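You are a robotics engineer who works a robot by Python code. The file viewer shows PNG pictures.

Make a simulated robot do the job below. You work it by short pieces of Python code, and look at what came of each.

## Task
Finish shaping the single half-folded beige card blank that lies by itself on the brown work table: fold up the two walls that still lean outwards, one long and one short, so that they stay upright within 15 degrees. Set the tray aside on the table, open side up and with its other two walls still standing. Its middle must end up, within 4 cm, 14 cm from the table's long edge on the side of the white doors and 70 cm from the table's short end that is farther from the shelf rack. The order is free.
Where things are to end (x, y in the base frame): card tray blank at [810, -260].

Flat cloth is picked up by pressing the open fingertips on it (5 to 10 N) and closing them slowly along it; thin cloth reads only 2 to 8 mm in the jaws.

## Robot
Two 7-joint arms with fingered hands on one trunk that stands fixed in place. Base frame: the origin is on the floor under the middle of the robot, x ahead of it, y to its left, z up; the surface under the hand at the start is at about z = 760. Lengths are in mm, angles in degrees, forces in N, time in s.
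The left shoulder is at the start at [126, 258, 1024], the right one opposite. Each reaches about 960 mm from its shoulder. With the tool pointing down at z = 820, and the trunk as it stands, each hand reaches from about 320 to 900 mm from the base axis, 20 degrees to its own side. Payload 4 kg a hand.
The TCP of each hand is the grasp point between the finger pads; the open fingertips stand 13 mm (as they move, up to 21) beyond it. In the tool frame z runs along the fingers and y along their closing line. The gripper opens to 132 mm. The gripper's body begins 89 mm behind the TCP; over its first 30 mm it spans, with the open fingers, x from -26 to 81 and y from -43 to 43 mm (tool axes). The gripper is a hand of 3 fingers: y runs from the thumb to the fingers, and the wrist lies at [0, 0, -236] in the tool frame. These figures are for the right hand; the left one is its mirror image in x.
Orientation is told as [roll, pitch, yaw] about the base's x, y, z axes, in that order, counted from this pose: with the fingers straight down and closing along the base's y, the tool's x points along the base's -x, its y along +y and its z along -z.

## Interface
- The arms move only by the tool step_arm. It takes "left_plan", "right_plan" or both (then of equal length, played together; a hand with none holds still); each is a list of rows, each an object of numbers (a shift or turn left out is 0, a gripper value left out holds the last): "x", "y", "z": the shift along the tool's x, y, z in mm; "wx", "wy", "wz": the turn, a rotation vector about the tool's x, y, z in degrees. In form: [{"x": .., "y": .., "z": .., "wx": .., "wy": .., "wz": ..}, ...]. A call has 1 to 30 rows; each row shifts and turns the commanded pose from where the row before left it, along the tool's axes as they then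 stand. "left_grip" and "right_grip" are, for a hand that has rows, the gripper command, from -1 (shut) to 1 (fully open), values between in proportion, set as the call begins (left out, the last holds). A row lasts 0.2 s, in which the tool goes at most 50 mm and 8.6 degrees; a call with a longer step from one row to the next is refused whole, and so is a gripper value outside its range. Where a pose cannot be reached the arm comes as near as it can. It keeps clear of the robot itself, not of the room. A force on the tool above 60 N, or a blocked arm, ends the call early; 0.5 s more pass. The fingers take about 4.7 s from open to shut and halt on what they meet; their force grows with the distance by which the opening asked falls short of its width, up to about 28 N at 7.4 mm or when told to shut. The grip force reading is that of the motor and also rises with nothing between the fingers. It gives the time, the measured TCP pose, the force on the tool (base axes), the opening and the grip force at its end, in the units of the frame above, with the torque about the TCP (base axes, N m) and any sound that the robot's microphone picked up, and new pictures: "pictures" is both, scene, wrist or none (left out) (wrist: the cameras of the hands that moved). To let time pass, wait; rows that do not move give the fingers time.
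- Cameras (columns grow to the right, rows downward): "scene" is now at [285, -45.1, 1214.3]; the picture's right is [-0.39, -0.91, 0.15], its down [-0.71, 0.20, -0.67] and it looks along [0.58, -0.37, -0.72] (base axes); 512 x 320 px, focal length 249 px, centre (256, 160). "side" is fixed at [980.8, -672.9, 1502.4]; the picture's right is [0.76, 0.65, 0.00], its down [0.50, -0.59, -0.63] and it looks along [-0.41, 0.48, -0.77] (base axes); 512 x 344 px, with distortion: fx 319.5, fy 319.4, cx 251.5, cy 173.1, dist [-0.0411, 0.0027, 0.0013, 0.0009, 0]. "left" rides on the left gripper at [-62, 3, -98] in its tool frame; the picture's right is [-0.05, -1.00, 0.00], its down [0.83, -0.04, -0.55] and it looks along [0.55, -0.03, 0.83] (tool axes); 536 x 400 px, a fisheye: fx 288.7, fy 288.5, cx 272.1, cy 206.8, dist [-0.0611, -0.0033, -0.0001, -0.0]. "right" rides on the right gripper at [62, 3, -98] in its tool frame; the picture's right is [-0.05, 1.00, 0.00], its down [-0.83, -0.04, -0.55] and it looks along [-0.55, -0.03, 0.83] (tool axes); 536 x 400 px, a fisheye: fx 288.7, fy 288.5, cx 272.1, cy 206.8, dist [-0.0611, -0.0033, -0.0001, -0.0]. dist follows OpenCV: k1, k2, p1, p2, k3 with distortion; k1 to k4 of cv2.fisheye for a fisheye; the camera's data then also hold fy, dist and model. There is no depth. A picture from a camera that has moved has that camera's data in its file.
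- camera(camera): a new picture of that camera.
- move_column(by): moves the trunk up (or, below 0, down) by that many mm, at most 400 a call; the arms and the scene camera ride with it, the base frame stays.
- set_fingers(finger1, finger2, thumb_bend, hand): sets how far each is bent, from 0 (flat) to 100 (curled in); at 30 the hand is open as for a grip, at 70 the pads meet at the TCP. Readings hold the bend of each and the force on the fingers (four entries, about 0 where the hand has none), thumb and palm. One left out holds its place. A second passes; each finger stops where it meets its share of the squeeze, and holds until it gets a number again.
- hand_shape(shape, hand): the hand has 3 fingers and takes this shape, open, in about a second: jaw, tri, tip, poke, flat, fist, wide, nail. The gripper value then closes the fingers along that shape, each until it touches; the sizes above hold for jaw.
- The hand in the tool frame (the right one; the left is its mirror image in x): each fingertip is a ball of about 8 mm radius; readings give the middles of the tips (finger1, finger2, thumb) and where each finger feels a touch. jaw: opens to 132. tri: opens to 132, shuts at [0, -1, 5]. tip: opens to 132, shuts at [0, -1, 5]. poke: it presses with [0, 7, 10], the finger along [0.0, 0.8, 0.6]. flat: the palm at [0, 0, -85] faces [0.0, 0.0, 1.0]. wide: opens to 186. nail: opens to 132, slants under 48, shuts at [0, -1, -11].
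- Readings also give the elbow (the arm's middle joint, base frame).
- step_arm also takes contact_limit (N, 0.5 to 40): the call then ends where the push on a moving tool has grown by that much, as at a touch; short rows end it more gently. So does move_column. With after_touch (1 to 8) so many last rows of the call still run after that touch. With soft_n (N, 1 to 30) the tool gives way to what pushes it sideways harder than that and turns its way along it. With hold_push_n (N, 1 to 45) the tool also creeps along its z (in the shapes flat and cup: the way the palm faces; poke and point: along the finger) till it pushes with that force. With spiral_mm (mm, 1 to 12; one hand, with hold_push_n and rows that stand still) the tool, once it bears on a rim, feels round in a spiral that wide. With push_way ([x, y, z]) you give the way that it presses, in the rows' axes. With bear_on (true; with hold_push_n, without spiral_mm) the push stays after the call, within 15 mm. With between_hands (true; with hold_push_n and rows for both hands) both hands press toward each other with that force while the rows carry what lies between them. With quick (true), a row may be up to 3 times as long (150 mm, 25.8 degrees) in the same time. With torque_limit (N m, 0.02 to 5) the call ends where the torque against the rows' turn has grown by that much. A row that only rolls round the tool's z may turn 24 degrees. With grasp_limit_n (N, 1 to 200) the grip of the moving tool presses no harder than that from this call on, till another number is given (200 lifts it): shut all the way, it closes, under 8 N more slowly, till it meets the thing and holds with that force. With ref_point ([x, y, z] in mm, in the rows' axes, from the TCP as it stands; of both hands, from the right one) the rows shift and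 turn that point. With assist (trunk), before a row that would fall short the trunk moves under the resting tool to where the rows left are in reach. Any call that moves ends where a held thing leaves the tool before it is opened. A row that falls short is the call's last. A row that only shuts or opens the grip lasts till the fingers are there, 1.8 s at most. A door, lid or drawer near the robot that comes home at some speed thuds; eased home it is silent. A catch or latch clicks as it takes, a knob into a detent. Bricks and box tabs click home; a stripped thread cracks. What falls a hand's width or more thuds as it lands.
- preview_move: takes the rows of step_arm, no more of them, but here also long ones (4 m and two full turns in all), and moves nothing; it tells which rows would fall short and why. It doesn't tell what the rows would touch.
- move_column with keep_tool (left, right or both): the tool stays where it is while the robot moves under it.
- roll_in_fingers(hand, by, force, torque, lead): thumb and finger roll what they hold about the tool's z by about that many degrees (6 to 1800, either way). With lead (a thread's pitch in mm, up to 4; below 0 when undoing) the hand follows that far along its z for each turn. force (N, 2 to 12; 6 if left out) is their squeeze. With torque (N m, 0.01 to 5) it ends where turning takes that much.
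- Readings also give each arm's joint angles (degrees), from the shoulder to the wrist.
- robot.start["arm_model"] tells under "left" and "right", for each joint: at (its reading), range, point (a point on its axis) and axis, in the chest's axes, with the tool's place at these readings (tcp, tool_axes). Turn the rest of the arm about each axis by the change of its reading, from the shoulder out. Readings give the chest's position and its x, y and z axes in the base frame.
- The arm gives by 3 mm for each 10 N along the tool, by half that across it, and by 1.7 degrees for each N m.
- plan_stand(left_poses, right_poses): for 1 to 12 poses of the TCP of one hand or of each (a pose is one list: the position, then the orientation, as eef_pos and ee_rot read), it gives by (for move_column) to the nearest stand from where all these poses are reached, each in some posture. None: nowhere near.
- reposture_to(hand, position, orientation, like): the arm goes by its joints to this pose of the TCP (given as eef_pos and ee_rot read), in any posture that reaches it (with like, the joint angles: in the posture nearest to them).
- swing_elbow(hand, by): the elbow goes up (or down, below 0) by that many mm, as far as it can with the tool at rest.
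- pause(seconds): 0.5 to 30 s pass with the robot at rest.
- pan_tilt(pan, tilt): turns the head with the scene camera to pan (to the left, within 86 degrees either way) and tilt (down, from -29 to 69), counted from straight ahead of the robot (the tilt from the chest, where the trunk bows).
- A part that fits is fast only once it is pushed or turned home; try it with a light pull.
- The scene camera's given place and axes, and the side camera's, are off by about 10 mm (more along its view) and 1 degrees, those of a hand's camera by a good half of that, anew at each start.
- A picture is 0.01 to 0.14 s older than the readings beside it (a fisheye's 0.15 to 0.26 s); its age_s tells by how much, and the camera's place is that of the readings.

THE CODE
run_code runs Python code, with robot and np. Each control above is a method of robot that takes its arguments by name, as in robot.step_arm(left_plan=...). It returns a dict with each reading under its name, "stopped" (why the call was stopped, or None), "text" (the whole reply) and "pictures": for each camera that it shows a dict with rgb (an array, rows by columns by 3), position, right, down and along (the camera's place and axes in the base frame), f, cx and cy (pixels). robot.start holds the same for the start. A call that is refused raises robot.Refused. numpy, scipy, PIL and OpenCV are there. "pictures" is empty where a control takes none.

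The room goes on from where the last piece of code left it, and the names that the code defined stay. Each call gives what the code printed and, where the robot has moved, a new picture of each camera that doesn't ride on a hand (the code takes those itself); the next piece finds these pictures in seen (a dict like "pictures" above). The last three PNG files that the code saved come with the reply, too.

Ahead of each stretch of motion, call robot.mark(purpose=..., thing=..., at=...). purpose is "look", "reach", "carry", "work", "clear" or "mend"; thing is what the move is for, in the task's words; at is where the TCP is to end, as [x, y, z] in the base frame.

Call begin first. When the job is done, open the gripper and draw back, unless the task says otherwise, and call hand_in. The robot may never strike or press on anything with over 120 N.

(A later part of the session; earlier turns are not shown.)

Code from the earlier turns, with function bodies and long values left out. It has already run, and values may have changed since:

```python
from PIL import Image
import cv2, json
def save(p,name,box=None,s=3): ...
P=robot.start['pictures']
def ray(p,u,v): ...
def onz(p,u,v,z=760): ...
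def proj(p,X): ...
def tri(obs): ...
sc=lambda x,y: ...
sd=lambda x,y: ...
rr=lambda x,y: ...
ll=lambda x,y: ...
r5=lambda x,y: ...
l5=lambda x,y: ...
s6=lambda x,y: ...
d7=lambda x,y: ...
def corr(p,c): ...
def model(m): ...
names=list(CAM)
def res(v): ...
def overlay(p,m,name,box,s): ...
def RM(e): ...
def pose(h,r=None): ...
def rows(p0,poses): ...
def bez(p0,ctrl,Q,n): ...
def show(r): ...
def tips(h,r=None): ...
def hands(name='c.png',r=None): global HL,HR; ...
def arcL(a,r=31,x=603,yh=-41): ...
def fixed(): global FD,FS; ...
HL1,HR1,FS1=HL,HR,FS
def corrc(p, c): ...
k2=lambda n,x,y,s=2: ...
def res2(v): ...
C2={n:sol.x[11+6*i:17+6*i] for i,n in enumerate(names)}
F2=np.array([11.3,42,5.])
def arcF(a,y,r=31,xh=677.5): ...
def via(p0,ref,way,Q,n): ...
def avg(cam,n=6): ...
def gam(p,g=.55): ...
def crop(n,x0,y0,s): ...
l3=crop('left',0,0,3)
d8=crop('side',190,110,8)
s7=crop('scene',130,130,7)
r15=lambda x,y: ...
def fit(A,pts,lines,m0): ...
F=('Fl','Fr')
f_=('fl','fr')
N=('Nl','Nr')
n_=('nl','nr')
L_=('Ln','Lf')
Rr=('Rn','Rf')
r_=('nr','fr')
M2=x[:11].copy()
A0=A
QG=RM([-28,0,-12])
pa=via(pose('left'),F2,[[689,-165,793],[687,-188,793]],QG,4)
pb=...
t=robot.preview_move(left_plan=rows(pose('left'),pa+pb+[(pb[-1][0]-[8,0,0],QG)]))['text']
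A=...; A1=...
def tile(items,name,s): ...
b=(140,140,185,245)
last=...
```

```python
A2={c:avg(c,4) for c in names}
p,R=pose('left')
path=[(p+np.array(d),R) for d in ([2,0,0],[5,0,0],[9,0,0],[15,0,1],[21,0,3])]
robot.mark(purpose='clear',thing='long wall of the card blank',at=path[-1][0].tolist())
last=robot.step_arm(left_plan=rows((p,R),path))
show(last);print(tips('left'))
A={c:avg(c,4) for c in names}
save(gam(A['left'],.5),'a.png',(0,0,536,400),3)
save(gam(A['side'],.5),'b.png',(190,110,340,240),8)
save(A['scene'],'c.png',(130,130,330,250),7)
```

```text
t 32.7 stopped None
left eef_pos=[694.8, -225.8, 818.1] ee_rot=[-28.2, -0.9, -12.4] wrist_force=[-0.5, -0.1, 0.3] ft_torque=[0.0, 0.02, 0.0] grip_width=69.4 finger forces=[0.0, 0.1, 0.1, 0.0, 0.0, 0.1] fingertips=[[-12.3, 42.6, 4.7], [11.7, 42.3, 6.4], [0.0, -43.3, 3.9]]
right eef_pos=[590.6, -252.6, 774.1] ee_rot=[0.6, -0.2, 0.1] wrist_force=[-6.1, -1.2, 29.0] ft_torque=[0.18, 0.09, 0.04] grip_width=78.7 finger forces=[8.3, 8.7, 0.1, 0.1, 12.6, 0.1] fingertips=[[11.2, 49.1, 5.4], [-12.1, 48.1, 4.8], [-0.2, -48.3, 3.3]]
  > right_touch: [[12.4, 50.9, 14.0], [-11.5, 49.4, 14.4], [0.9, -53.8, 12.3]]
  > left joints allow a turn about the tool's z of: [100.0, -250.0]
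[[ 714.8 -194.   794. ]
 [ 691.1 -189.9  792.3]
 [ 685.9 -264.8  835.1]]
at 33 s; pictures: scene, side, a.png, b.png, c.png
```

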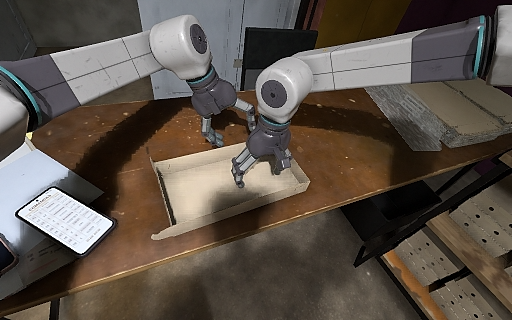

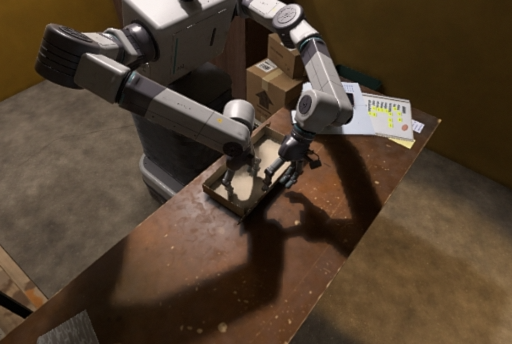

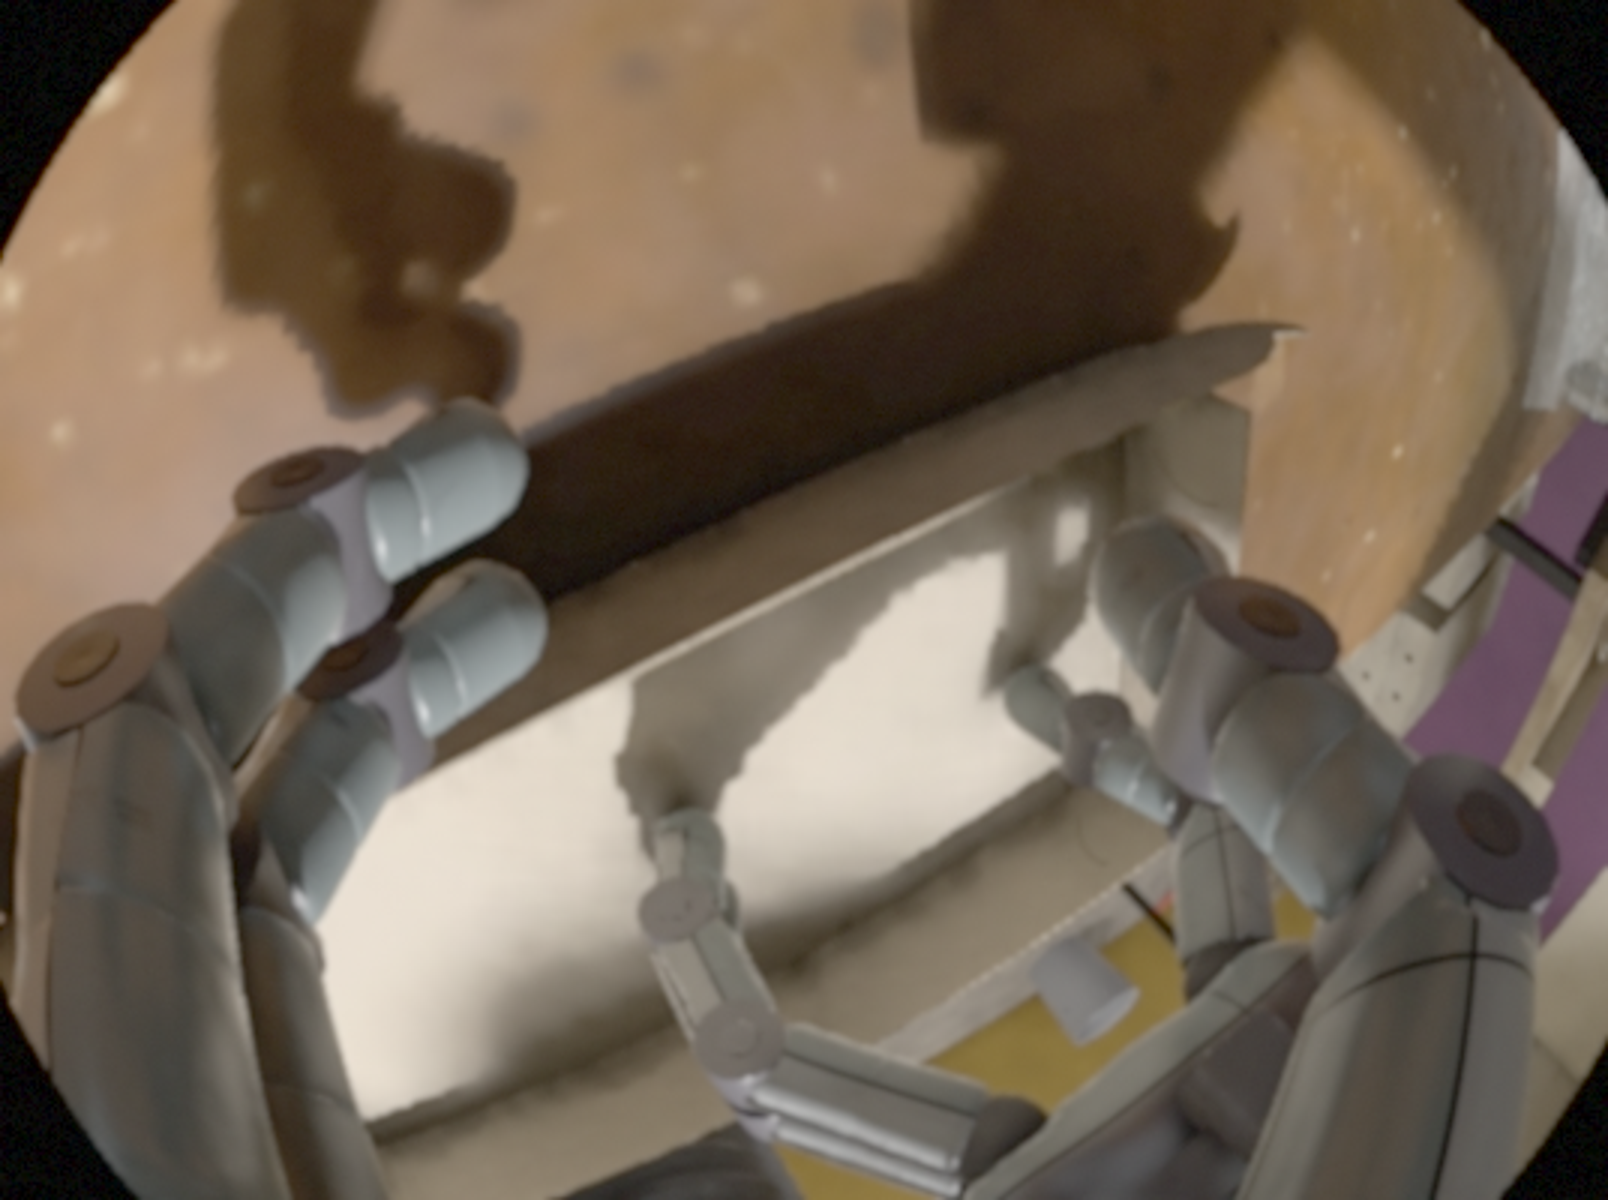

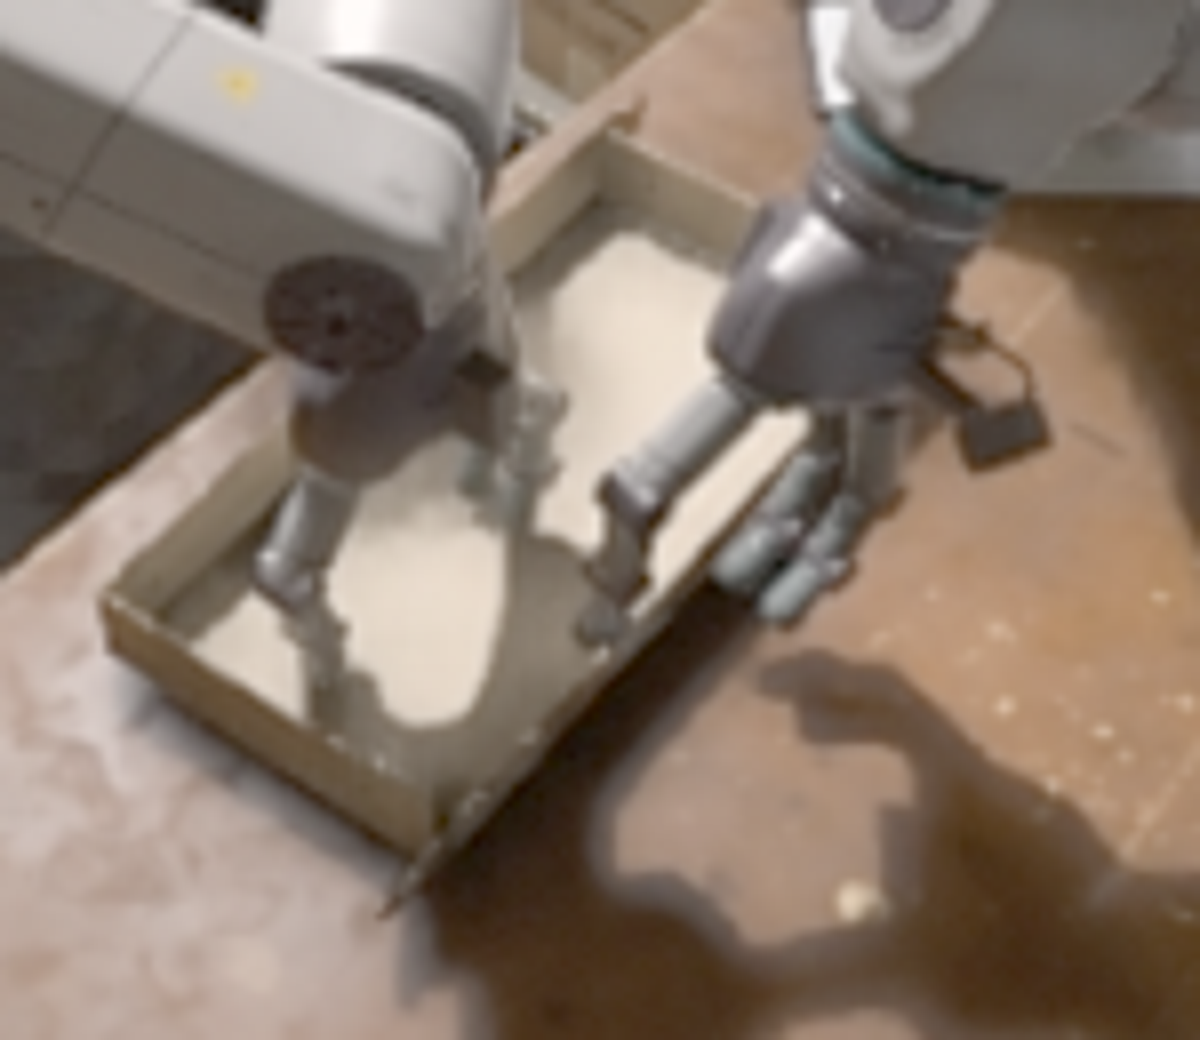

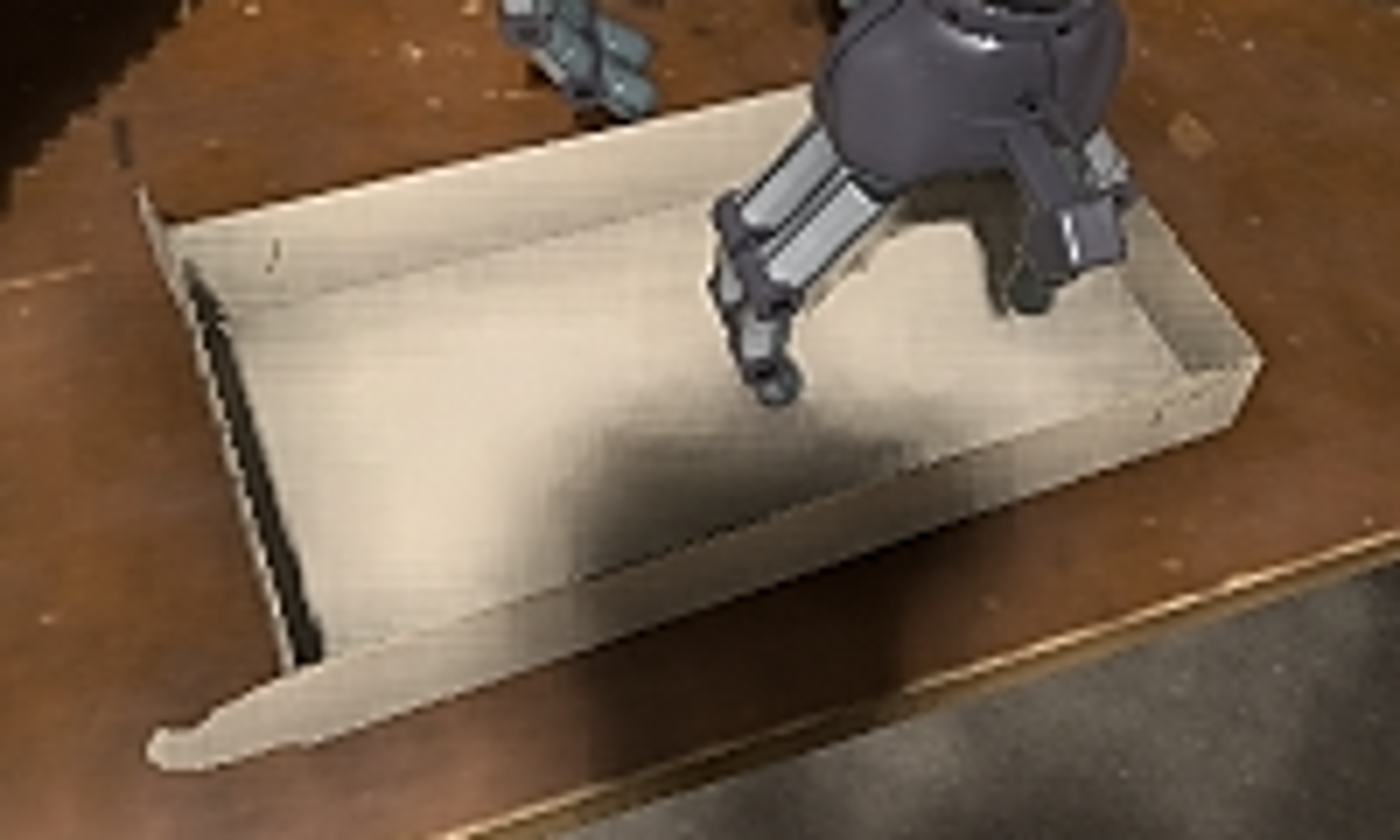

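```python
from scipy.ndimage import map_coordinates
import PIL.ImageDraw as ID
A3=A
def prof(p,xh,yaw,ys,z,offs,yc=-188):
    g=np.array(p['rgb'],float).mean(2);out=[]
    for o in offs:
        X=np.array([[xh+o-np.tan(np.radians(yaw))*(y-yc),y,z] for y in ys]);q=proj(p,X)
        out.append(map_coordinates(g,[q[:,1],q[:,0]],order=1).mean())
    return np.array(out)
offs=np.arange(-60,60,.25)
def strip(p,ys,offs,z=760,xh=672,yaw=2.3):
    X=np.array([[[xh+o-np.tan(np.radians(yaw))*(y+188),y,z] for o in offs] for y in ys]).reshape(-1,3)
    q=proj(p,X).reshape(len(ys),len(offs),2).astype(np.float32)
    return cv2.remap(np.array(p['rgb'],np.float32),q[...,0],q[...,1],cv2.INTER_CUBIC)
o2=np.arange(-60,70,.1)
for cam,ys,fn in (('scene',np.arange(-190,-80,.6),'a.png'),('left',np.arange(-300,-210,.5),'b.png'),('right',np.arange(-270,-200,.4),'c.png')):
    im=np.vstack([strip(gam(corrc(B[cam],C2[cam]*(.3 if cam=='left' else 1)),.6 if cam=='left' else 1),ys,o2) for B in (A0,A1,A2,A3)])
    im=Image.fromarray(im.clip(0,255).astype(np.uint8));d=ID.Draw(im)
    for k in range(0,1300,100):
        for j in range(4): d.line([k,j*len(ys),k,j*len(ys)+12],fill=(0,255,0));d.text((k+2,j*len(ys)),str(k//10-60),fill=(0,255,0))
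    im.save(fn)
    print(cam,[corrc(B[cam],C2[cam]*(.3 if cam=='left' else 1))['position'] for B in (A0,A1,A2,A3)])
```

```text
scene [array([ 277.9,  -36. , 1222.3]), array([ 277. ,  -36.2, 1222.5]), array([ 276. ,  -35.8, 1222.8]), array([ 275.7,  -35.9, 1222.9])]
left [array([ 740.1, -160.7,  899.3]), array([ 756.5, -162.4,  899.2]), array([ 744.3, -190.8,  898. ]), array([ 763.8, -191.3,  899.6])]
right [array([ 531.4, -249.3,  873.5]), array([ 531.6, -248.8,  873.7]), array([ 530.6, -247.8,  872.3]), array([ 530.7, -247.9,  872.3])]
at 33 s; pictures: a.png, b.png, c.png
```

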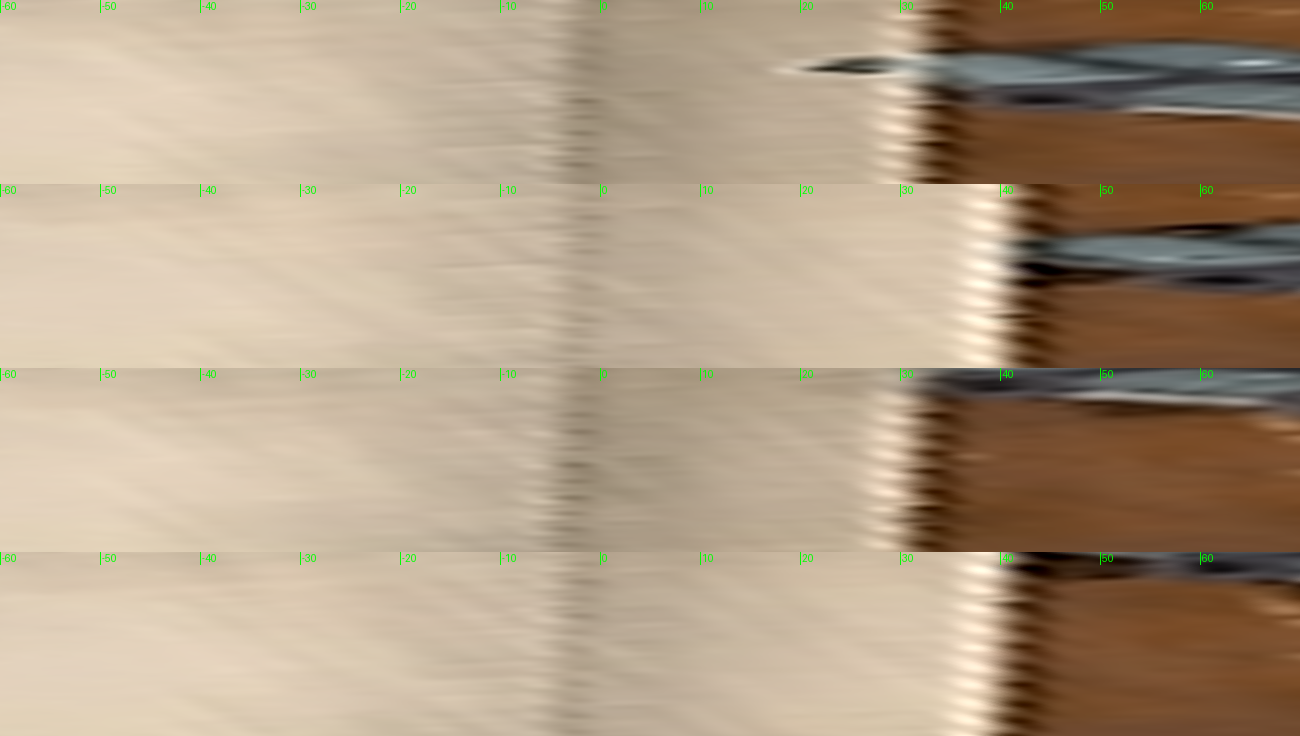

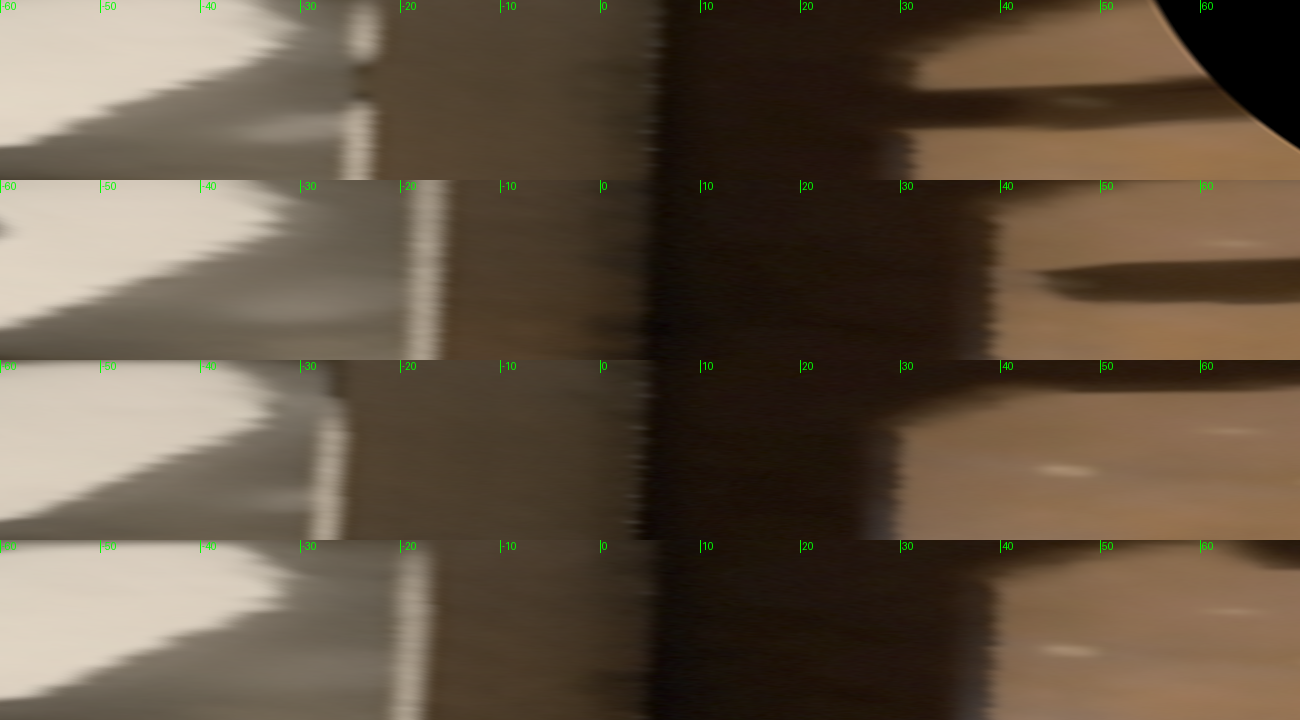

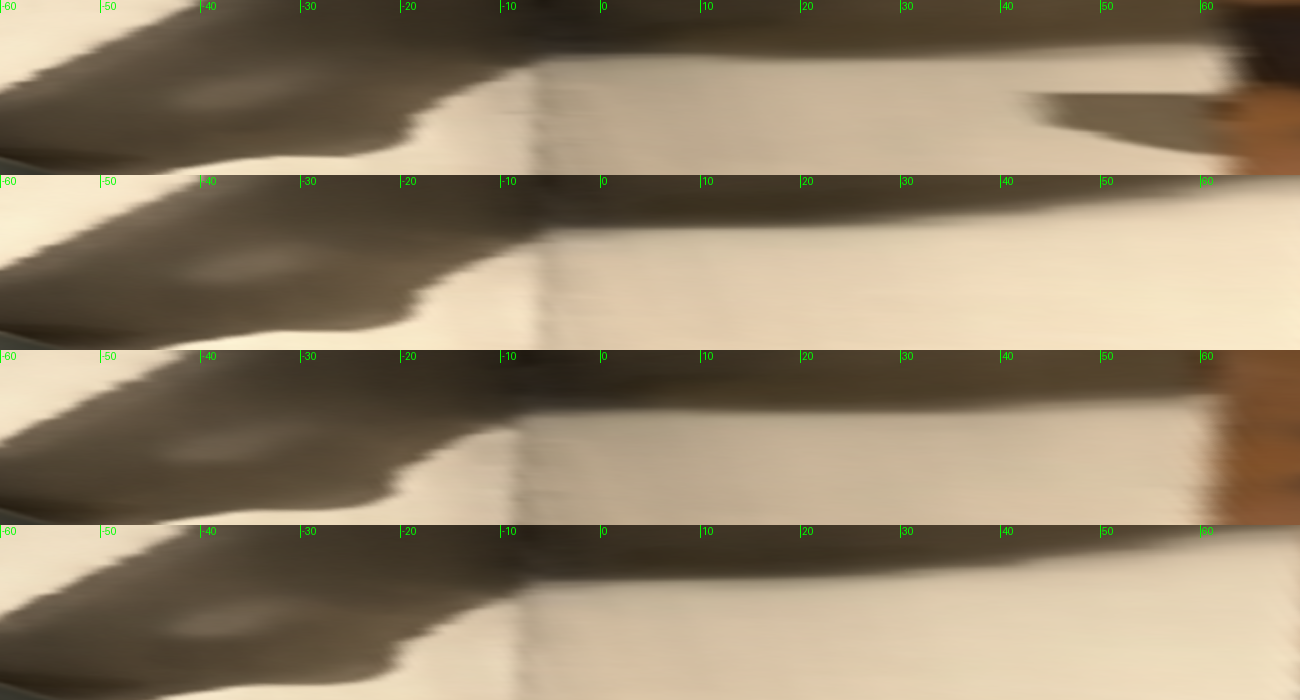

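```python
QH=RM([-12,0,0])
pa=bez(pose('left'),[[712,-215,900],[680,-40,940],[600,110,960]],QH,12)
t=robot.preview_move(left_plan=rows(pose('left'),pa))['text'];print(t)
if t.startswith('every'):
    robot.mark(purpose='clear',thing='card tray',at=pa[-1][0].tolist())
    last=robot.step_arm(left_plan=rows(pose('left'),pa),left_grip=1)
    show(last)
p,R=pose('right');D=np.array([214.5,-71.7,0])
print(robot.preview_move(right_plan=rows((p,R),[(p+D*k/6,R) for k in range(1,7)]+[(p+D+[0,0,60],R)]))['text'])
A4={c:avg(c,4) for c in names}
save(gam(A4['side'],.6),'b.png',(190,110,340,240),8)
save(A4['scene'],'c.png',(130,130,330,250),7)
```

```text
every row is in reach
left fingertips at the last pose, as now bent (base frame): [[614.0, 151.0, 948.0], [590.0, 151.0, 947.0], [602.0, 67.0, 967.0]]
t 36.3 stopped None
left eef_pos=[602.0, 109.3, 963.4] ee_rot=[-12.1, 0.1, -0.1] wrist_force=[0.9, -0.3, -0.4] ft_torque=[-0.01, 0.02, -0.01] grip_width=131.6 finger forces=[0.0, 0.0, 0.0, 0.0, 0.0, 0.0] fingertips=[[-12.1, 73.8, 4.7], [12.3, 73.3, 5.1], [-0.5, -74.9, 4.6]]
right eef_pos=[588.1, -250.8, 773.0] ee_rot=[0.7, -0.2, 0.1] wrist_force=[-5.6, -1.4, 28.7] ft_torque=[0.29, 0.08, 0.08] grip_width=78.7 finger forces=[8.9, 9.0, 0.1, 0.1, 10.5, 0.1] fingertips=[[11.2, 49.1, 5.4], [-11.6, 46.8, 4.5], [0.9, -49.2, 3.0]]
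  > right_touch: [[12.1, 50.7, 14.7], [-10.5, 47.7, 14.4], [0.5, -55.6, 12.3]]
  > left joints allow a turn about the tool's z of: [130.0, -230.0]
right hand would fall short: row 6, 7 (row 6: joint 1, 2 at its end (1 is at the shoulder); short by 17.0 mm and 0.0 degrees; another posture of the arm reaches the last pose; with assist the robot looks for a place from which the rows are in reach)
right fingertips at the last pose, as now bent (base frame): [[793.0, -277.0, 816.0], [817.0, -280.0, 816.0], [804.0, -375.0, 817.0]]
at 36 s; pictures: scene, side, b.png, c.png
```

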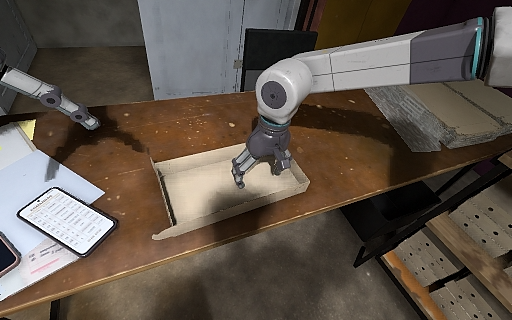

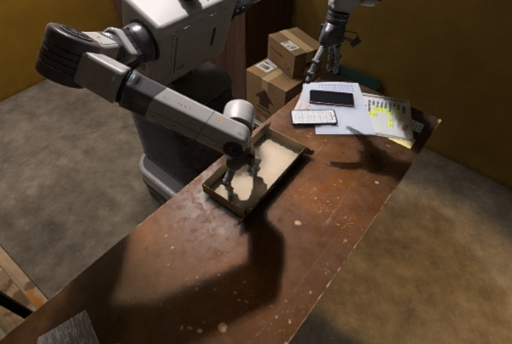

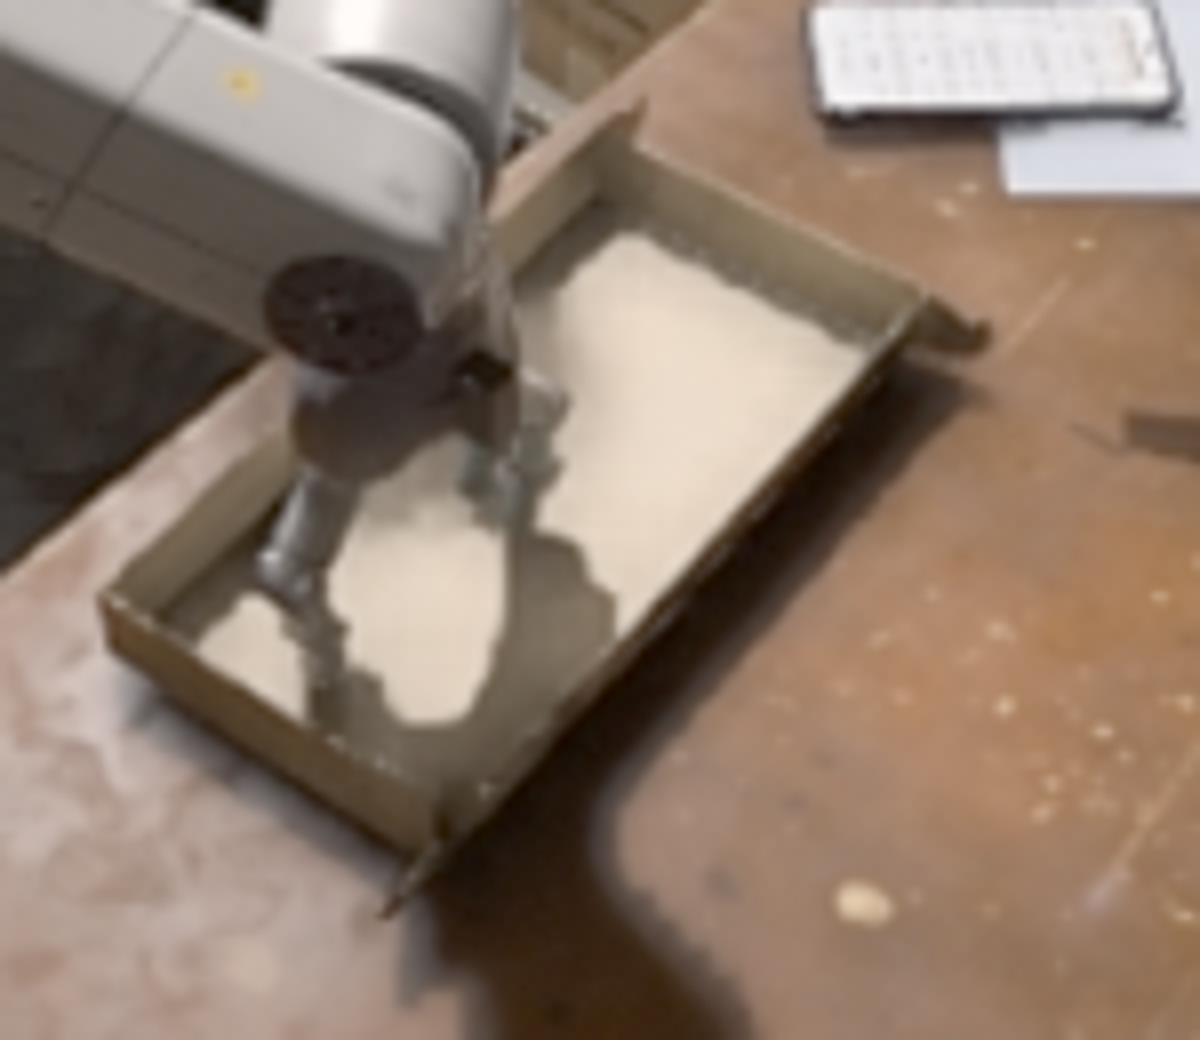

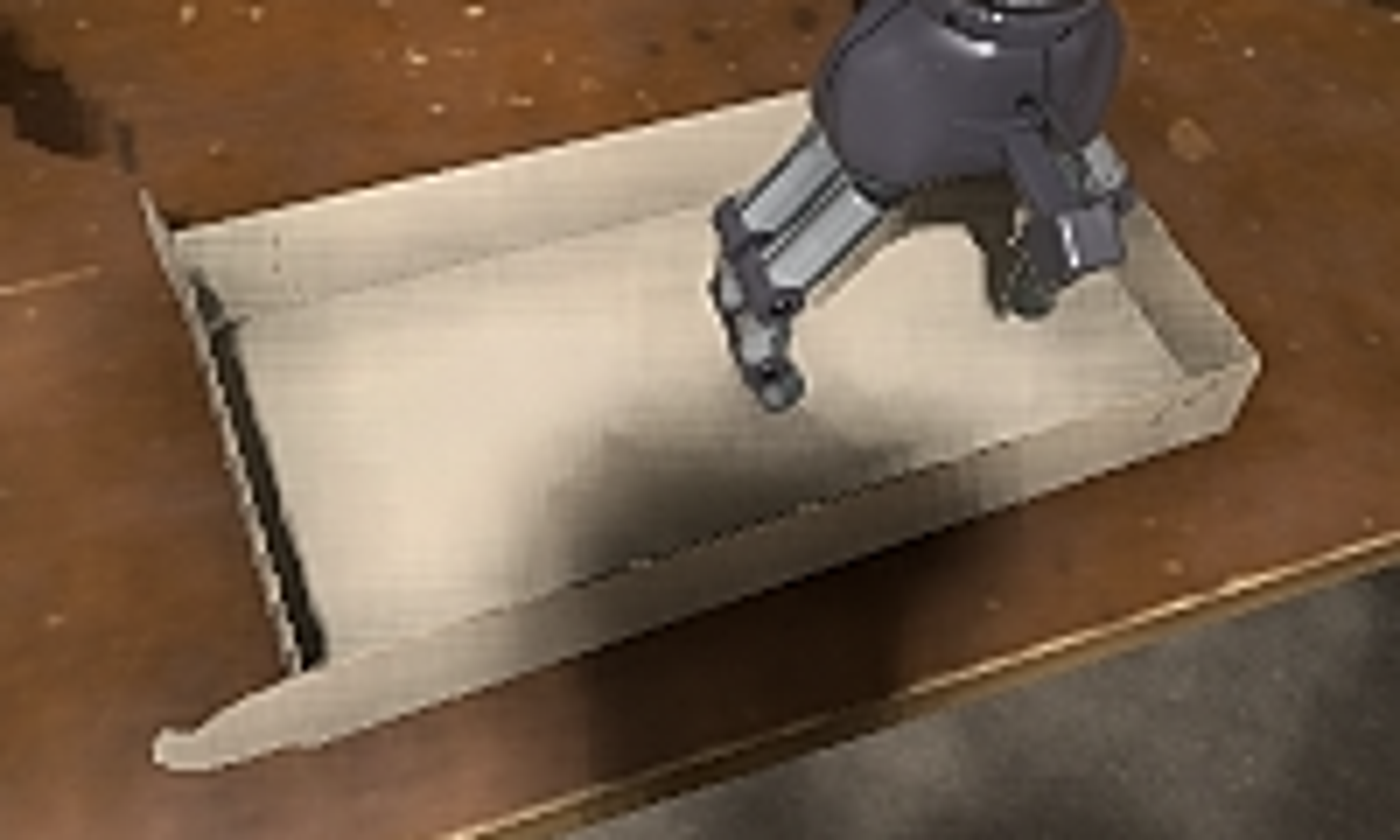

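```python
print(last['right_joint angles'],last['right_elbow'])
for pit in (0,-6,-10,-14):
    Q=RM([0.5,pit,0]);pa=bez((p,R),[p+D],Q,20)
    print(pit,Q[:,2]*100,robot.preview_move(right_plan=rows((p,R),pa+[(p+D+[-5,0,30],Q),(p+D+[-20,0,70],Q)]))['text'].split('\n')[0])
```

```text
[-26.4, 137.9, 29.9, 101.3, -60.8, 59.5, 124.4] [337.7, -472.5, 1183.5]
0 [   0.     0.9 -100. ] right hand would fall short: row 18, 19 (row 18: joint 1, 2 at its end (1 is at the shoulder); short by 6.0 mm and 0.0 degrees; another posture of the arm reaches the last pose; with assist the robot looks for a place from which the rows are in reach)
-6 [ 10.5   0.9 -99.4] every row is in reach
-10 [ 17.4   0.9 -98.5] every row is in reach
-14 [ 24.2   0.9 -97. ] every row is in reach
at 36 s; pictures: scene, side
```

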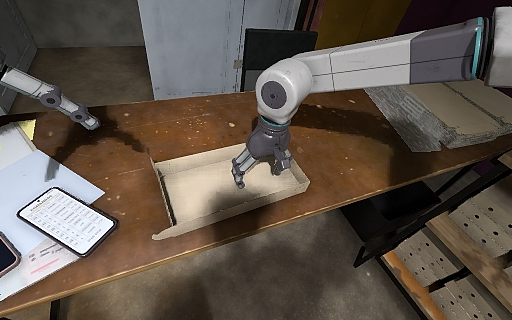

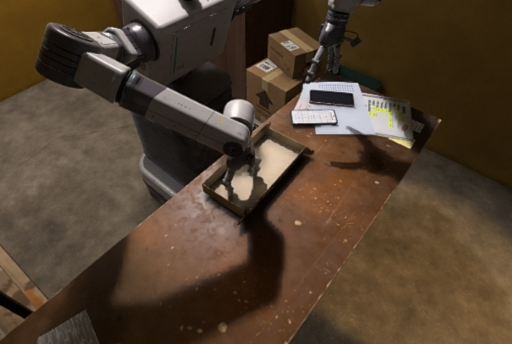

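```python
pS,RS=pose('right');goal=pS+D+[0,0,1.5]
u=D/np.linalg.norm(D)
pa=[(pS,RS)]*4+[(pS+u*s,RS) for s in (3,8,15,24,35)]
robot.mark(purpose='carry',thing='card tray: slide to its place',at=goal.tolist())
last=robot.step_arm(right_plan=rows((pS,RS),pa),hold_push_n=6,bear_on=True)
show(last)
hands();fixed()
save(gam(FD,.6),'b.png',(190,110,340,240),8)
Image.fromarray(np.hstack([A4['right']['rgb'].astype(np.uint8),HR['rgb']])).resize((536*3,600),Image.BICUBIC).save('c.png')
```

```text
t 38.5 stopped None
left eef_pos=[603.9, 110.4, 961.9] ee_rot=[-12.0, 0.2, -0.1] wrist_force=[0.1, 0.5, -1.1] ft_torque=[0.0, -0.01, -0.02] grip_width=131.6 finger forces=[0.0, 0.1, 0.0, 0.1, 0.0, 0.0] fingertips=[[-12.1, 73.8, 4.7], [12.3, 73.3, 5.1], [-0.5, -74.9, 4.6]]
right eef_pos=[622.9, -263.4, 774.8] ee_rot=[0.4, 0.1, 0.1] wrist_force=[-1.8, 0.3, 6.2] ft_torque=[0.06, 0.02, 0.0] grip_width=78.2 finger forces=[1.5, 2.8, 0.0, 0.1, 2.5, 0.1] fingertips=[[12.1, 46.6, 5.2], [-12.3, 48.2, 5.6], [-0.5, -46.6, 4.0]]
  > right_touch: [[12.2, 49.0, 14.7], [-11.9, 49.4, 14.1], [0.1, -52.7, 12.7]]
  > right joints allow a turn about the tool's z of: [50.0, -300.0]
at 39 s; pictures: scene, side, b.png, c.png
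```

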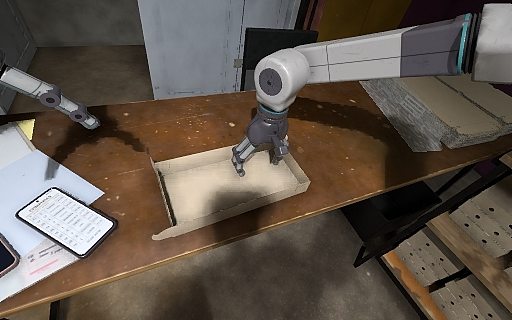

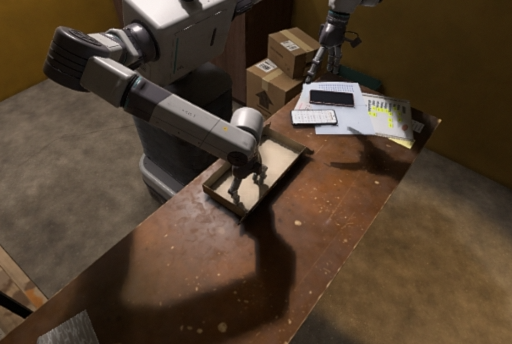

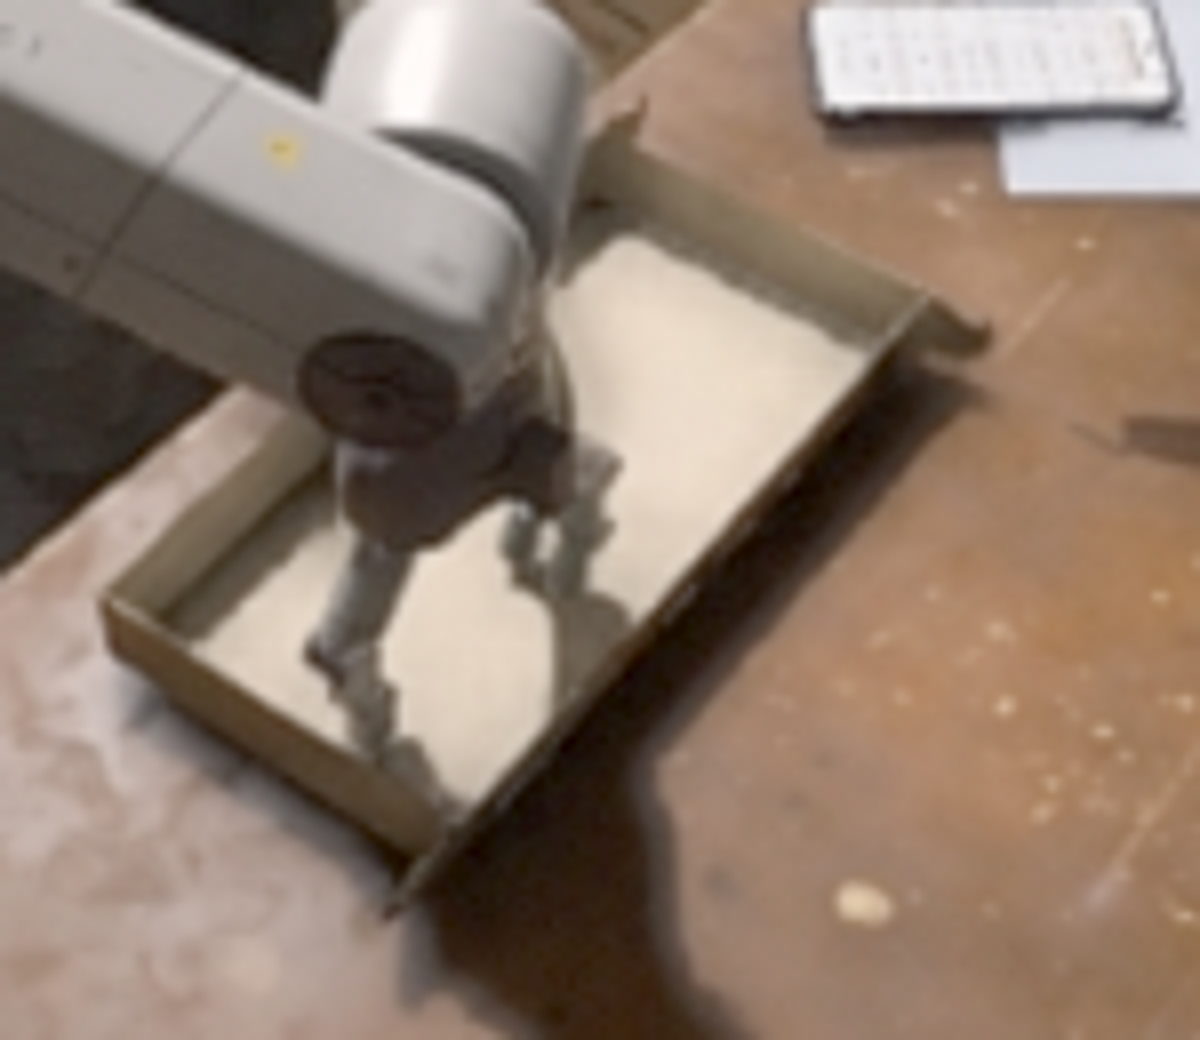

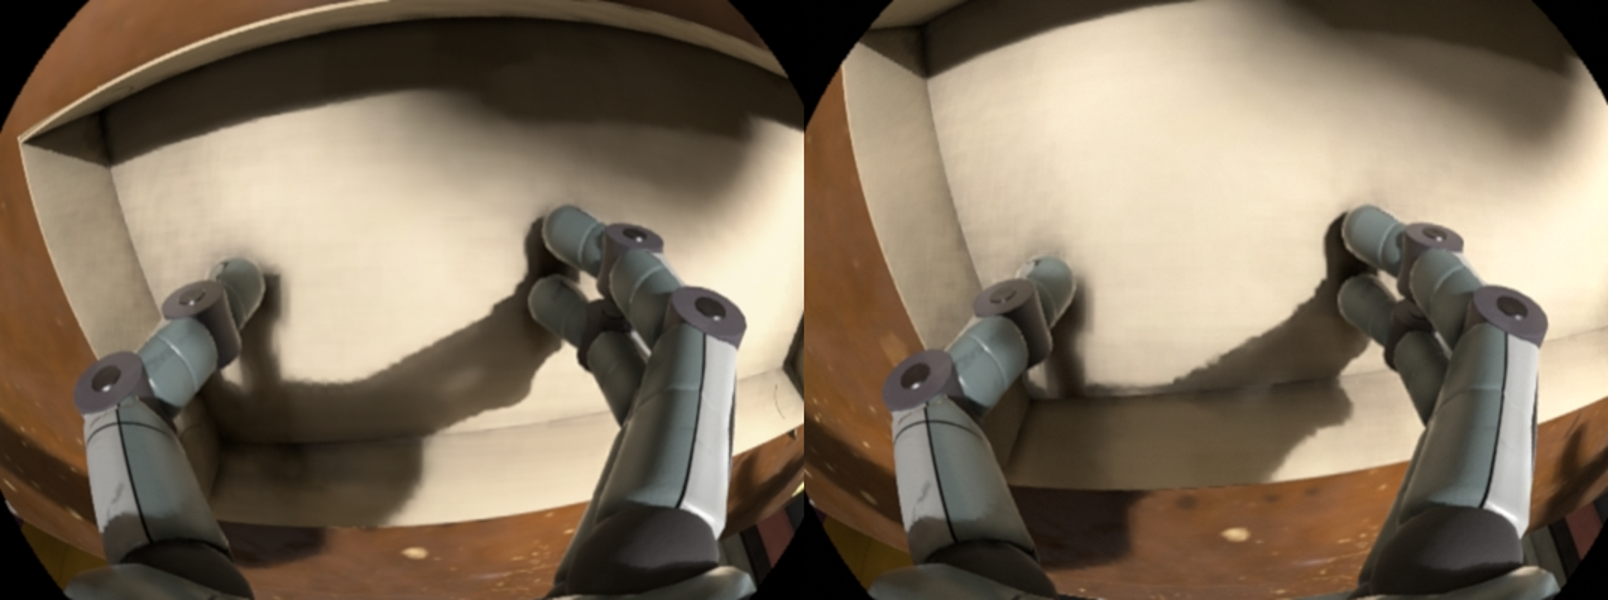

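```python
q=corrc(HR,C2['right'])
for a in ((928,78),(945,205),(1029,398)): print(onz(q,*r15(*a)[1:],761))
for a in ((843,65),(875,250)): print('top',onz(q,*r15(*a)[1:],799))
print((proj(q,tips('right'))+.5)*1.5-.5+[804,0])
QP=RM([0,-10,2.3]);G=np.array([585,-342,786.])
pa=via(pose('right'),np.zeros(3),[[620,-265,812],[605,-295,826],[588,-336,822],[585,-342,803],G],QP,11)
t=robot.preview_move(right_plan=rows(pose('right'),pa+[(G+D*k/10,QP) for k in range(1,11)]+[(G+D+[-10,0,60],QP)]))['text'];print(t)
for a,_ in pa: print(a)
```

```text
[ 551.3 -341.4  761. ]
[ 594.1 -343.6  761. ]
[ 676.4 -336.5  761. ]
top [ 540.9 -342.2  799. ]
top [ 591. -343.  799.]
[[1370.4  233.2]
 [1365.2  306.6]
 [1044.6  292. ]]
every row is in reach
right fingertips at the last pose, as now bent (base frame): [[776.0, -369.0, 836.0], [800.0, -367.0, 840.0], [791.0, -463.0, 840.0]]
[ 622.8 -263.5  783.4]
[ 622.1 -263.8  796.2]
[ 620.6 -264.6  809. ]
[ 616.4 -271.   818.7]
[ 607.4 -289.8  825.5]
[ 599.2 -308.5  825.6]
[ 591.6 -327.6  824. ]
[ 587.1 -337.9  819.8]
[ 585. -342.  804.]
[ 585.  -342.   792.9]
[ 585. -342.  786.]
at 39 s; pictures: scene, side
```

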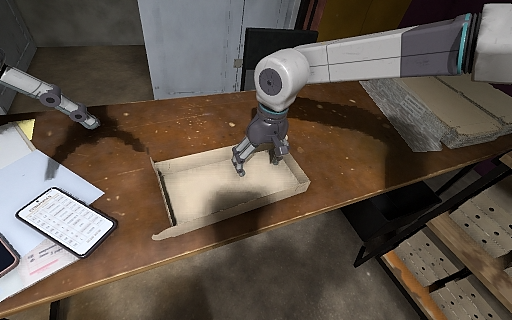

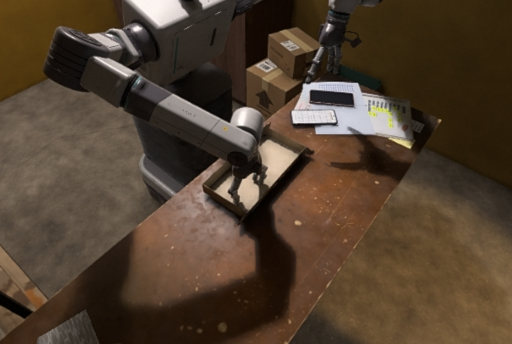

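```python
QP=RM([0,-12,2.3]);G=np.array([595,-341.5,786.])
pa=via(pose('right'),np.zeros(3),[[621,-265,812],[610,-295,827],[598,-336,823],[595,-341.5,803],G],QP,12)
t=robot.preview_move(right_plan=rows(pose('right'),pa+[(G+D*k/10,QP) for k in range(1,11)]+[(G+D+[-10,0,60],QP)]))['text'];print(t)
if t.startswith('every'):
    robot.mark(purpose='reach',thing='card tray: its standing short wall',at=G.tolist())
    last=robot.step_arm(right_plan=rows(pose('right'),pa),right_grip=-0.64)
    show(last);print(tips('right'))
    hands();fixed()
    save(gam(FD,.6),'b.png',(180,110,340,250),7);save(HR,'c.png',None,2);save(FS,'a.png',(130,110,350,250),6)
```

```text
every row is in reach
right fingertips at the last pose, as now bent (base frame): [[787.0, -369.0, 836.0], [810.0, -367.0, 841.0], [802.0, -462.0, 840.0]]
t 39.3 stopped stopped in row 3 (right hand): the held thing left the tool; the commanded pose is now the measured one
left eef_pos=[603.4, 110.0, 961.9] ee_rot=[-12.0, 0.2, -0.1] wrist_force=[-1.0, 0.6, -0.1] ft_torque=[-0.02, 0.01, -0.01] grip_width=131.6 finger forces=[0.0, 0.0, 0.0, 0.0, 0.0, 0.0] fingertips=[[-12.1, 73.8, 4.7], [12.3, 73.3, 5.1], [-0.5, -74.9, 4.6]]
right eef_pos=[621.9, -264.7, 791.5] ee_rot=[-0.2, -1.6, 0.0] wrist_force=[-0.9, -0.3, 0.8] ft_torque=[0.02, 0.01, -0.01] grip_width=42.4 finger forces=[0.1, 0.0, 0.0, 0.1, 0.1, 0.1] fingertips=[[12.0, 30.6, 4.8], [-12.1, 27.3, 4.0], [-0.3, -24.7, 1.4]]
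  > right joints allow a turn about the tool's z of: [50.0, -300.0]
  > stopped in row 3 (right hand): the held thing left the tool; the commanded pose is now the measured one
[[ 610.  -234.1  786.3]
 [ 634.1 -237.4  787.7]
 [ 622.2 -289.4  790.2]]
at 40 s; pictures: scene, side, b.png, c.png, a.png
```

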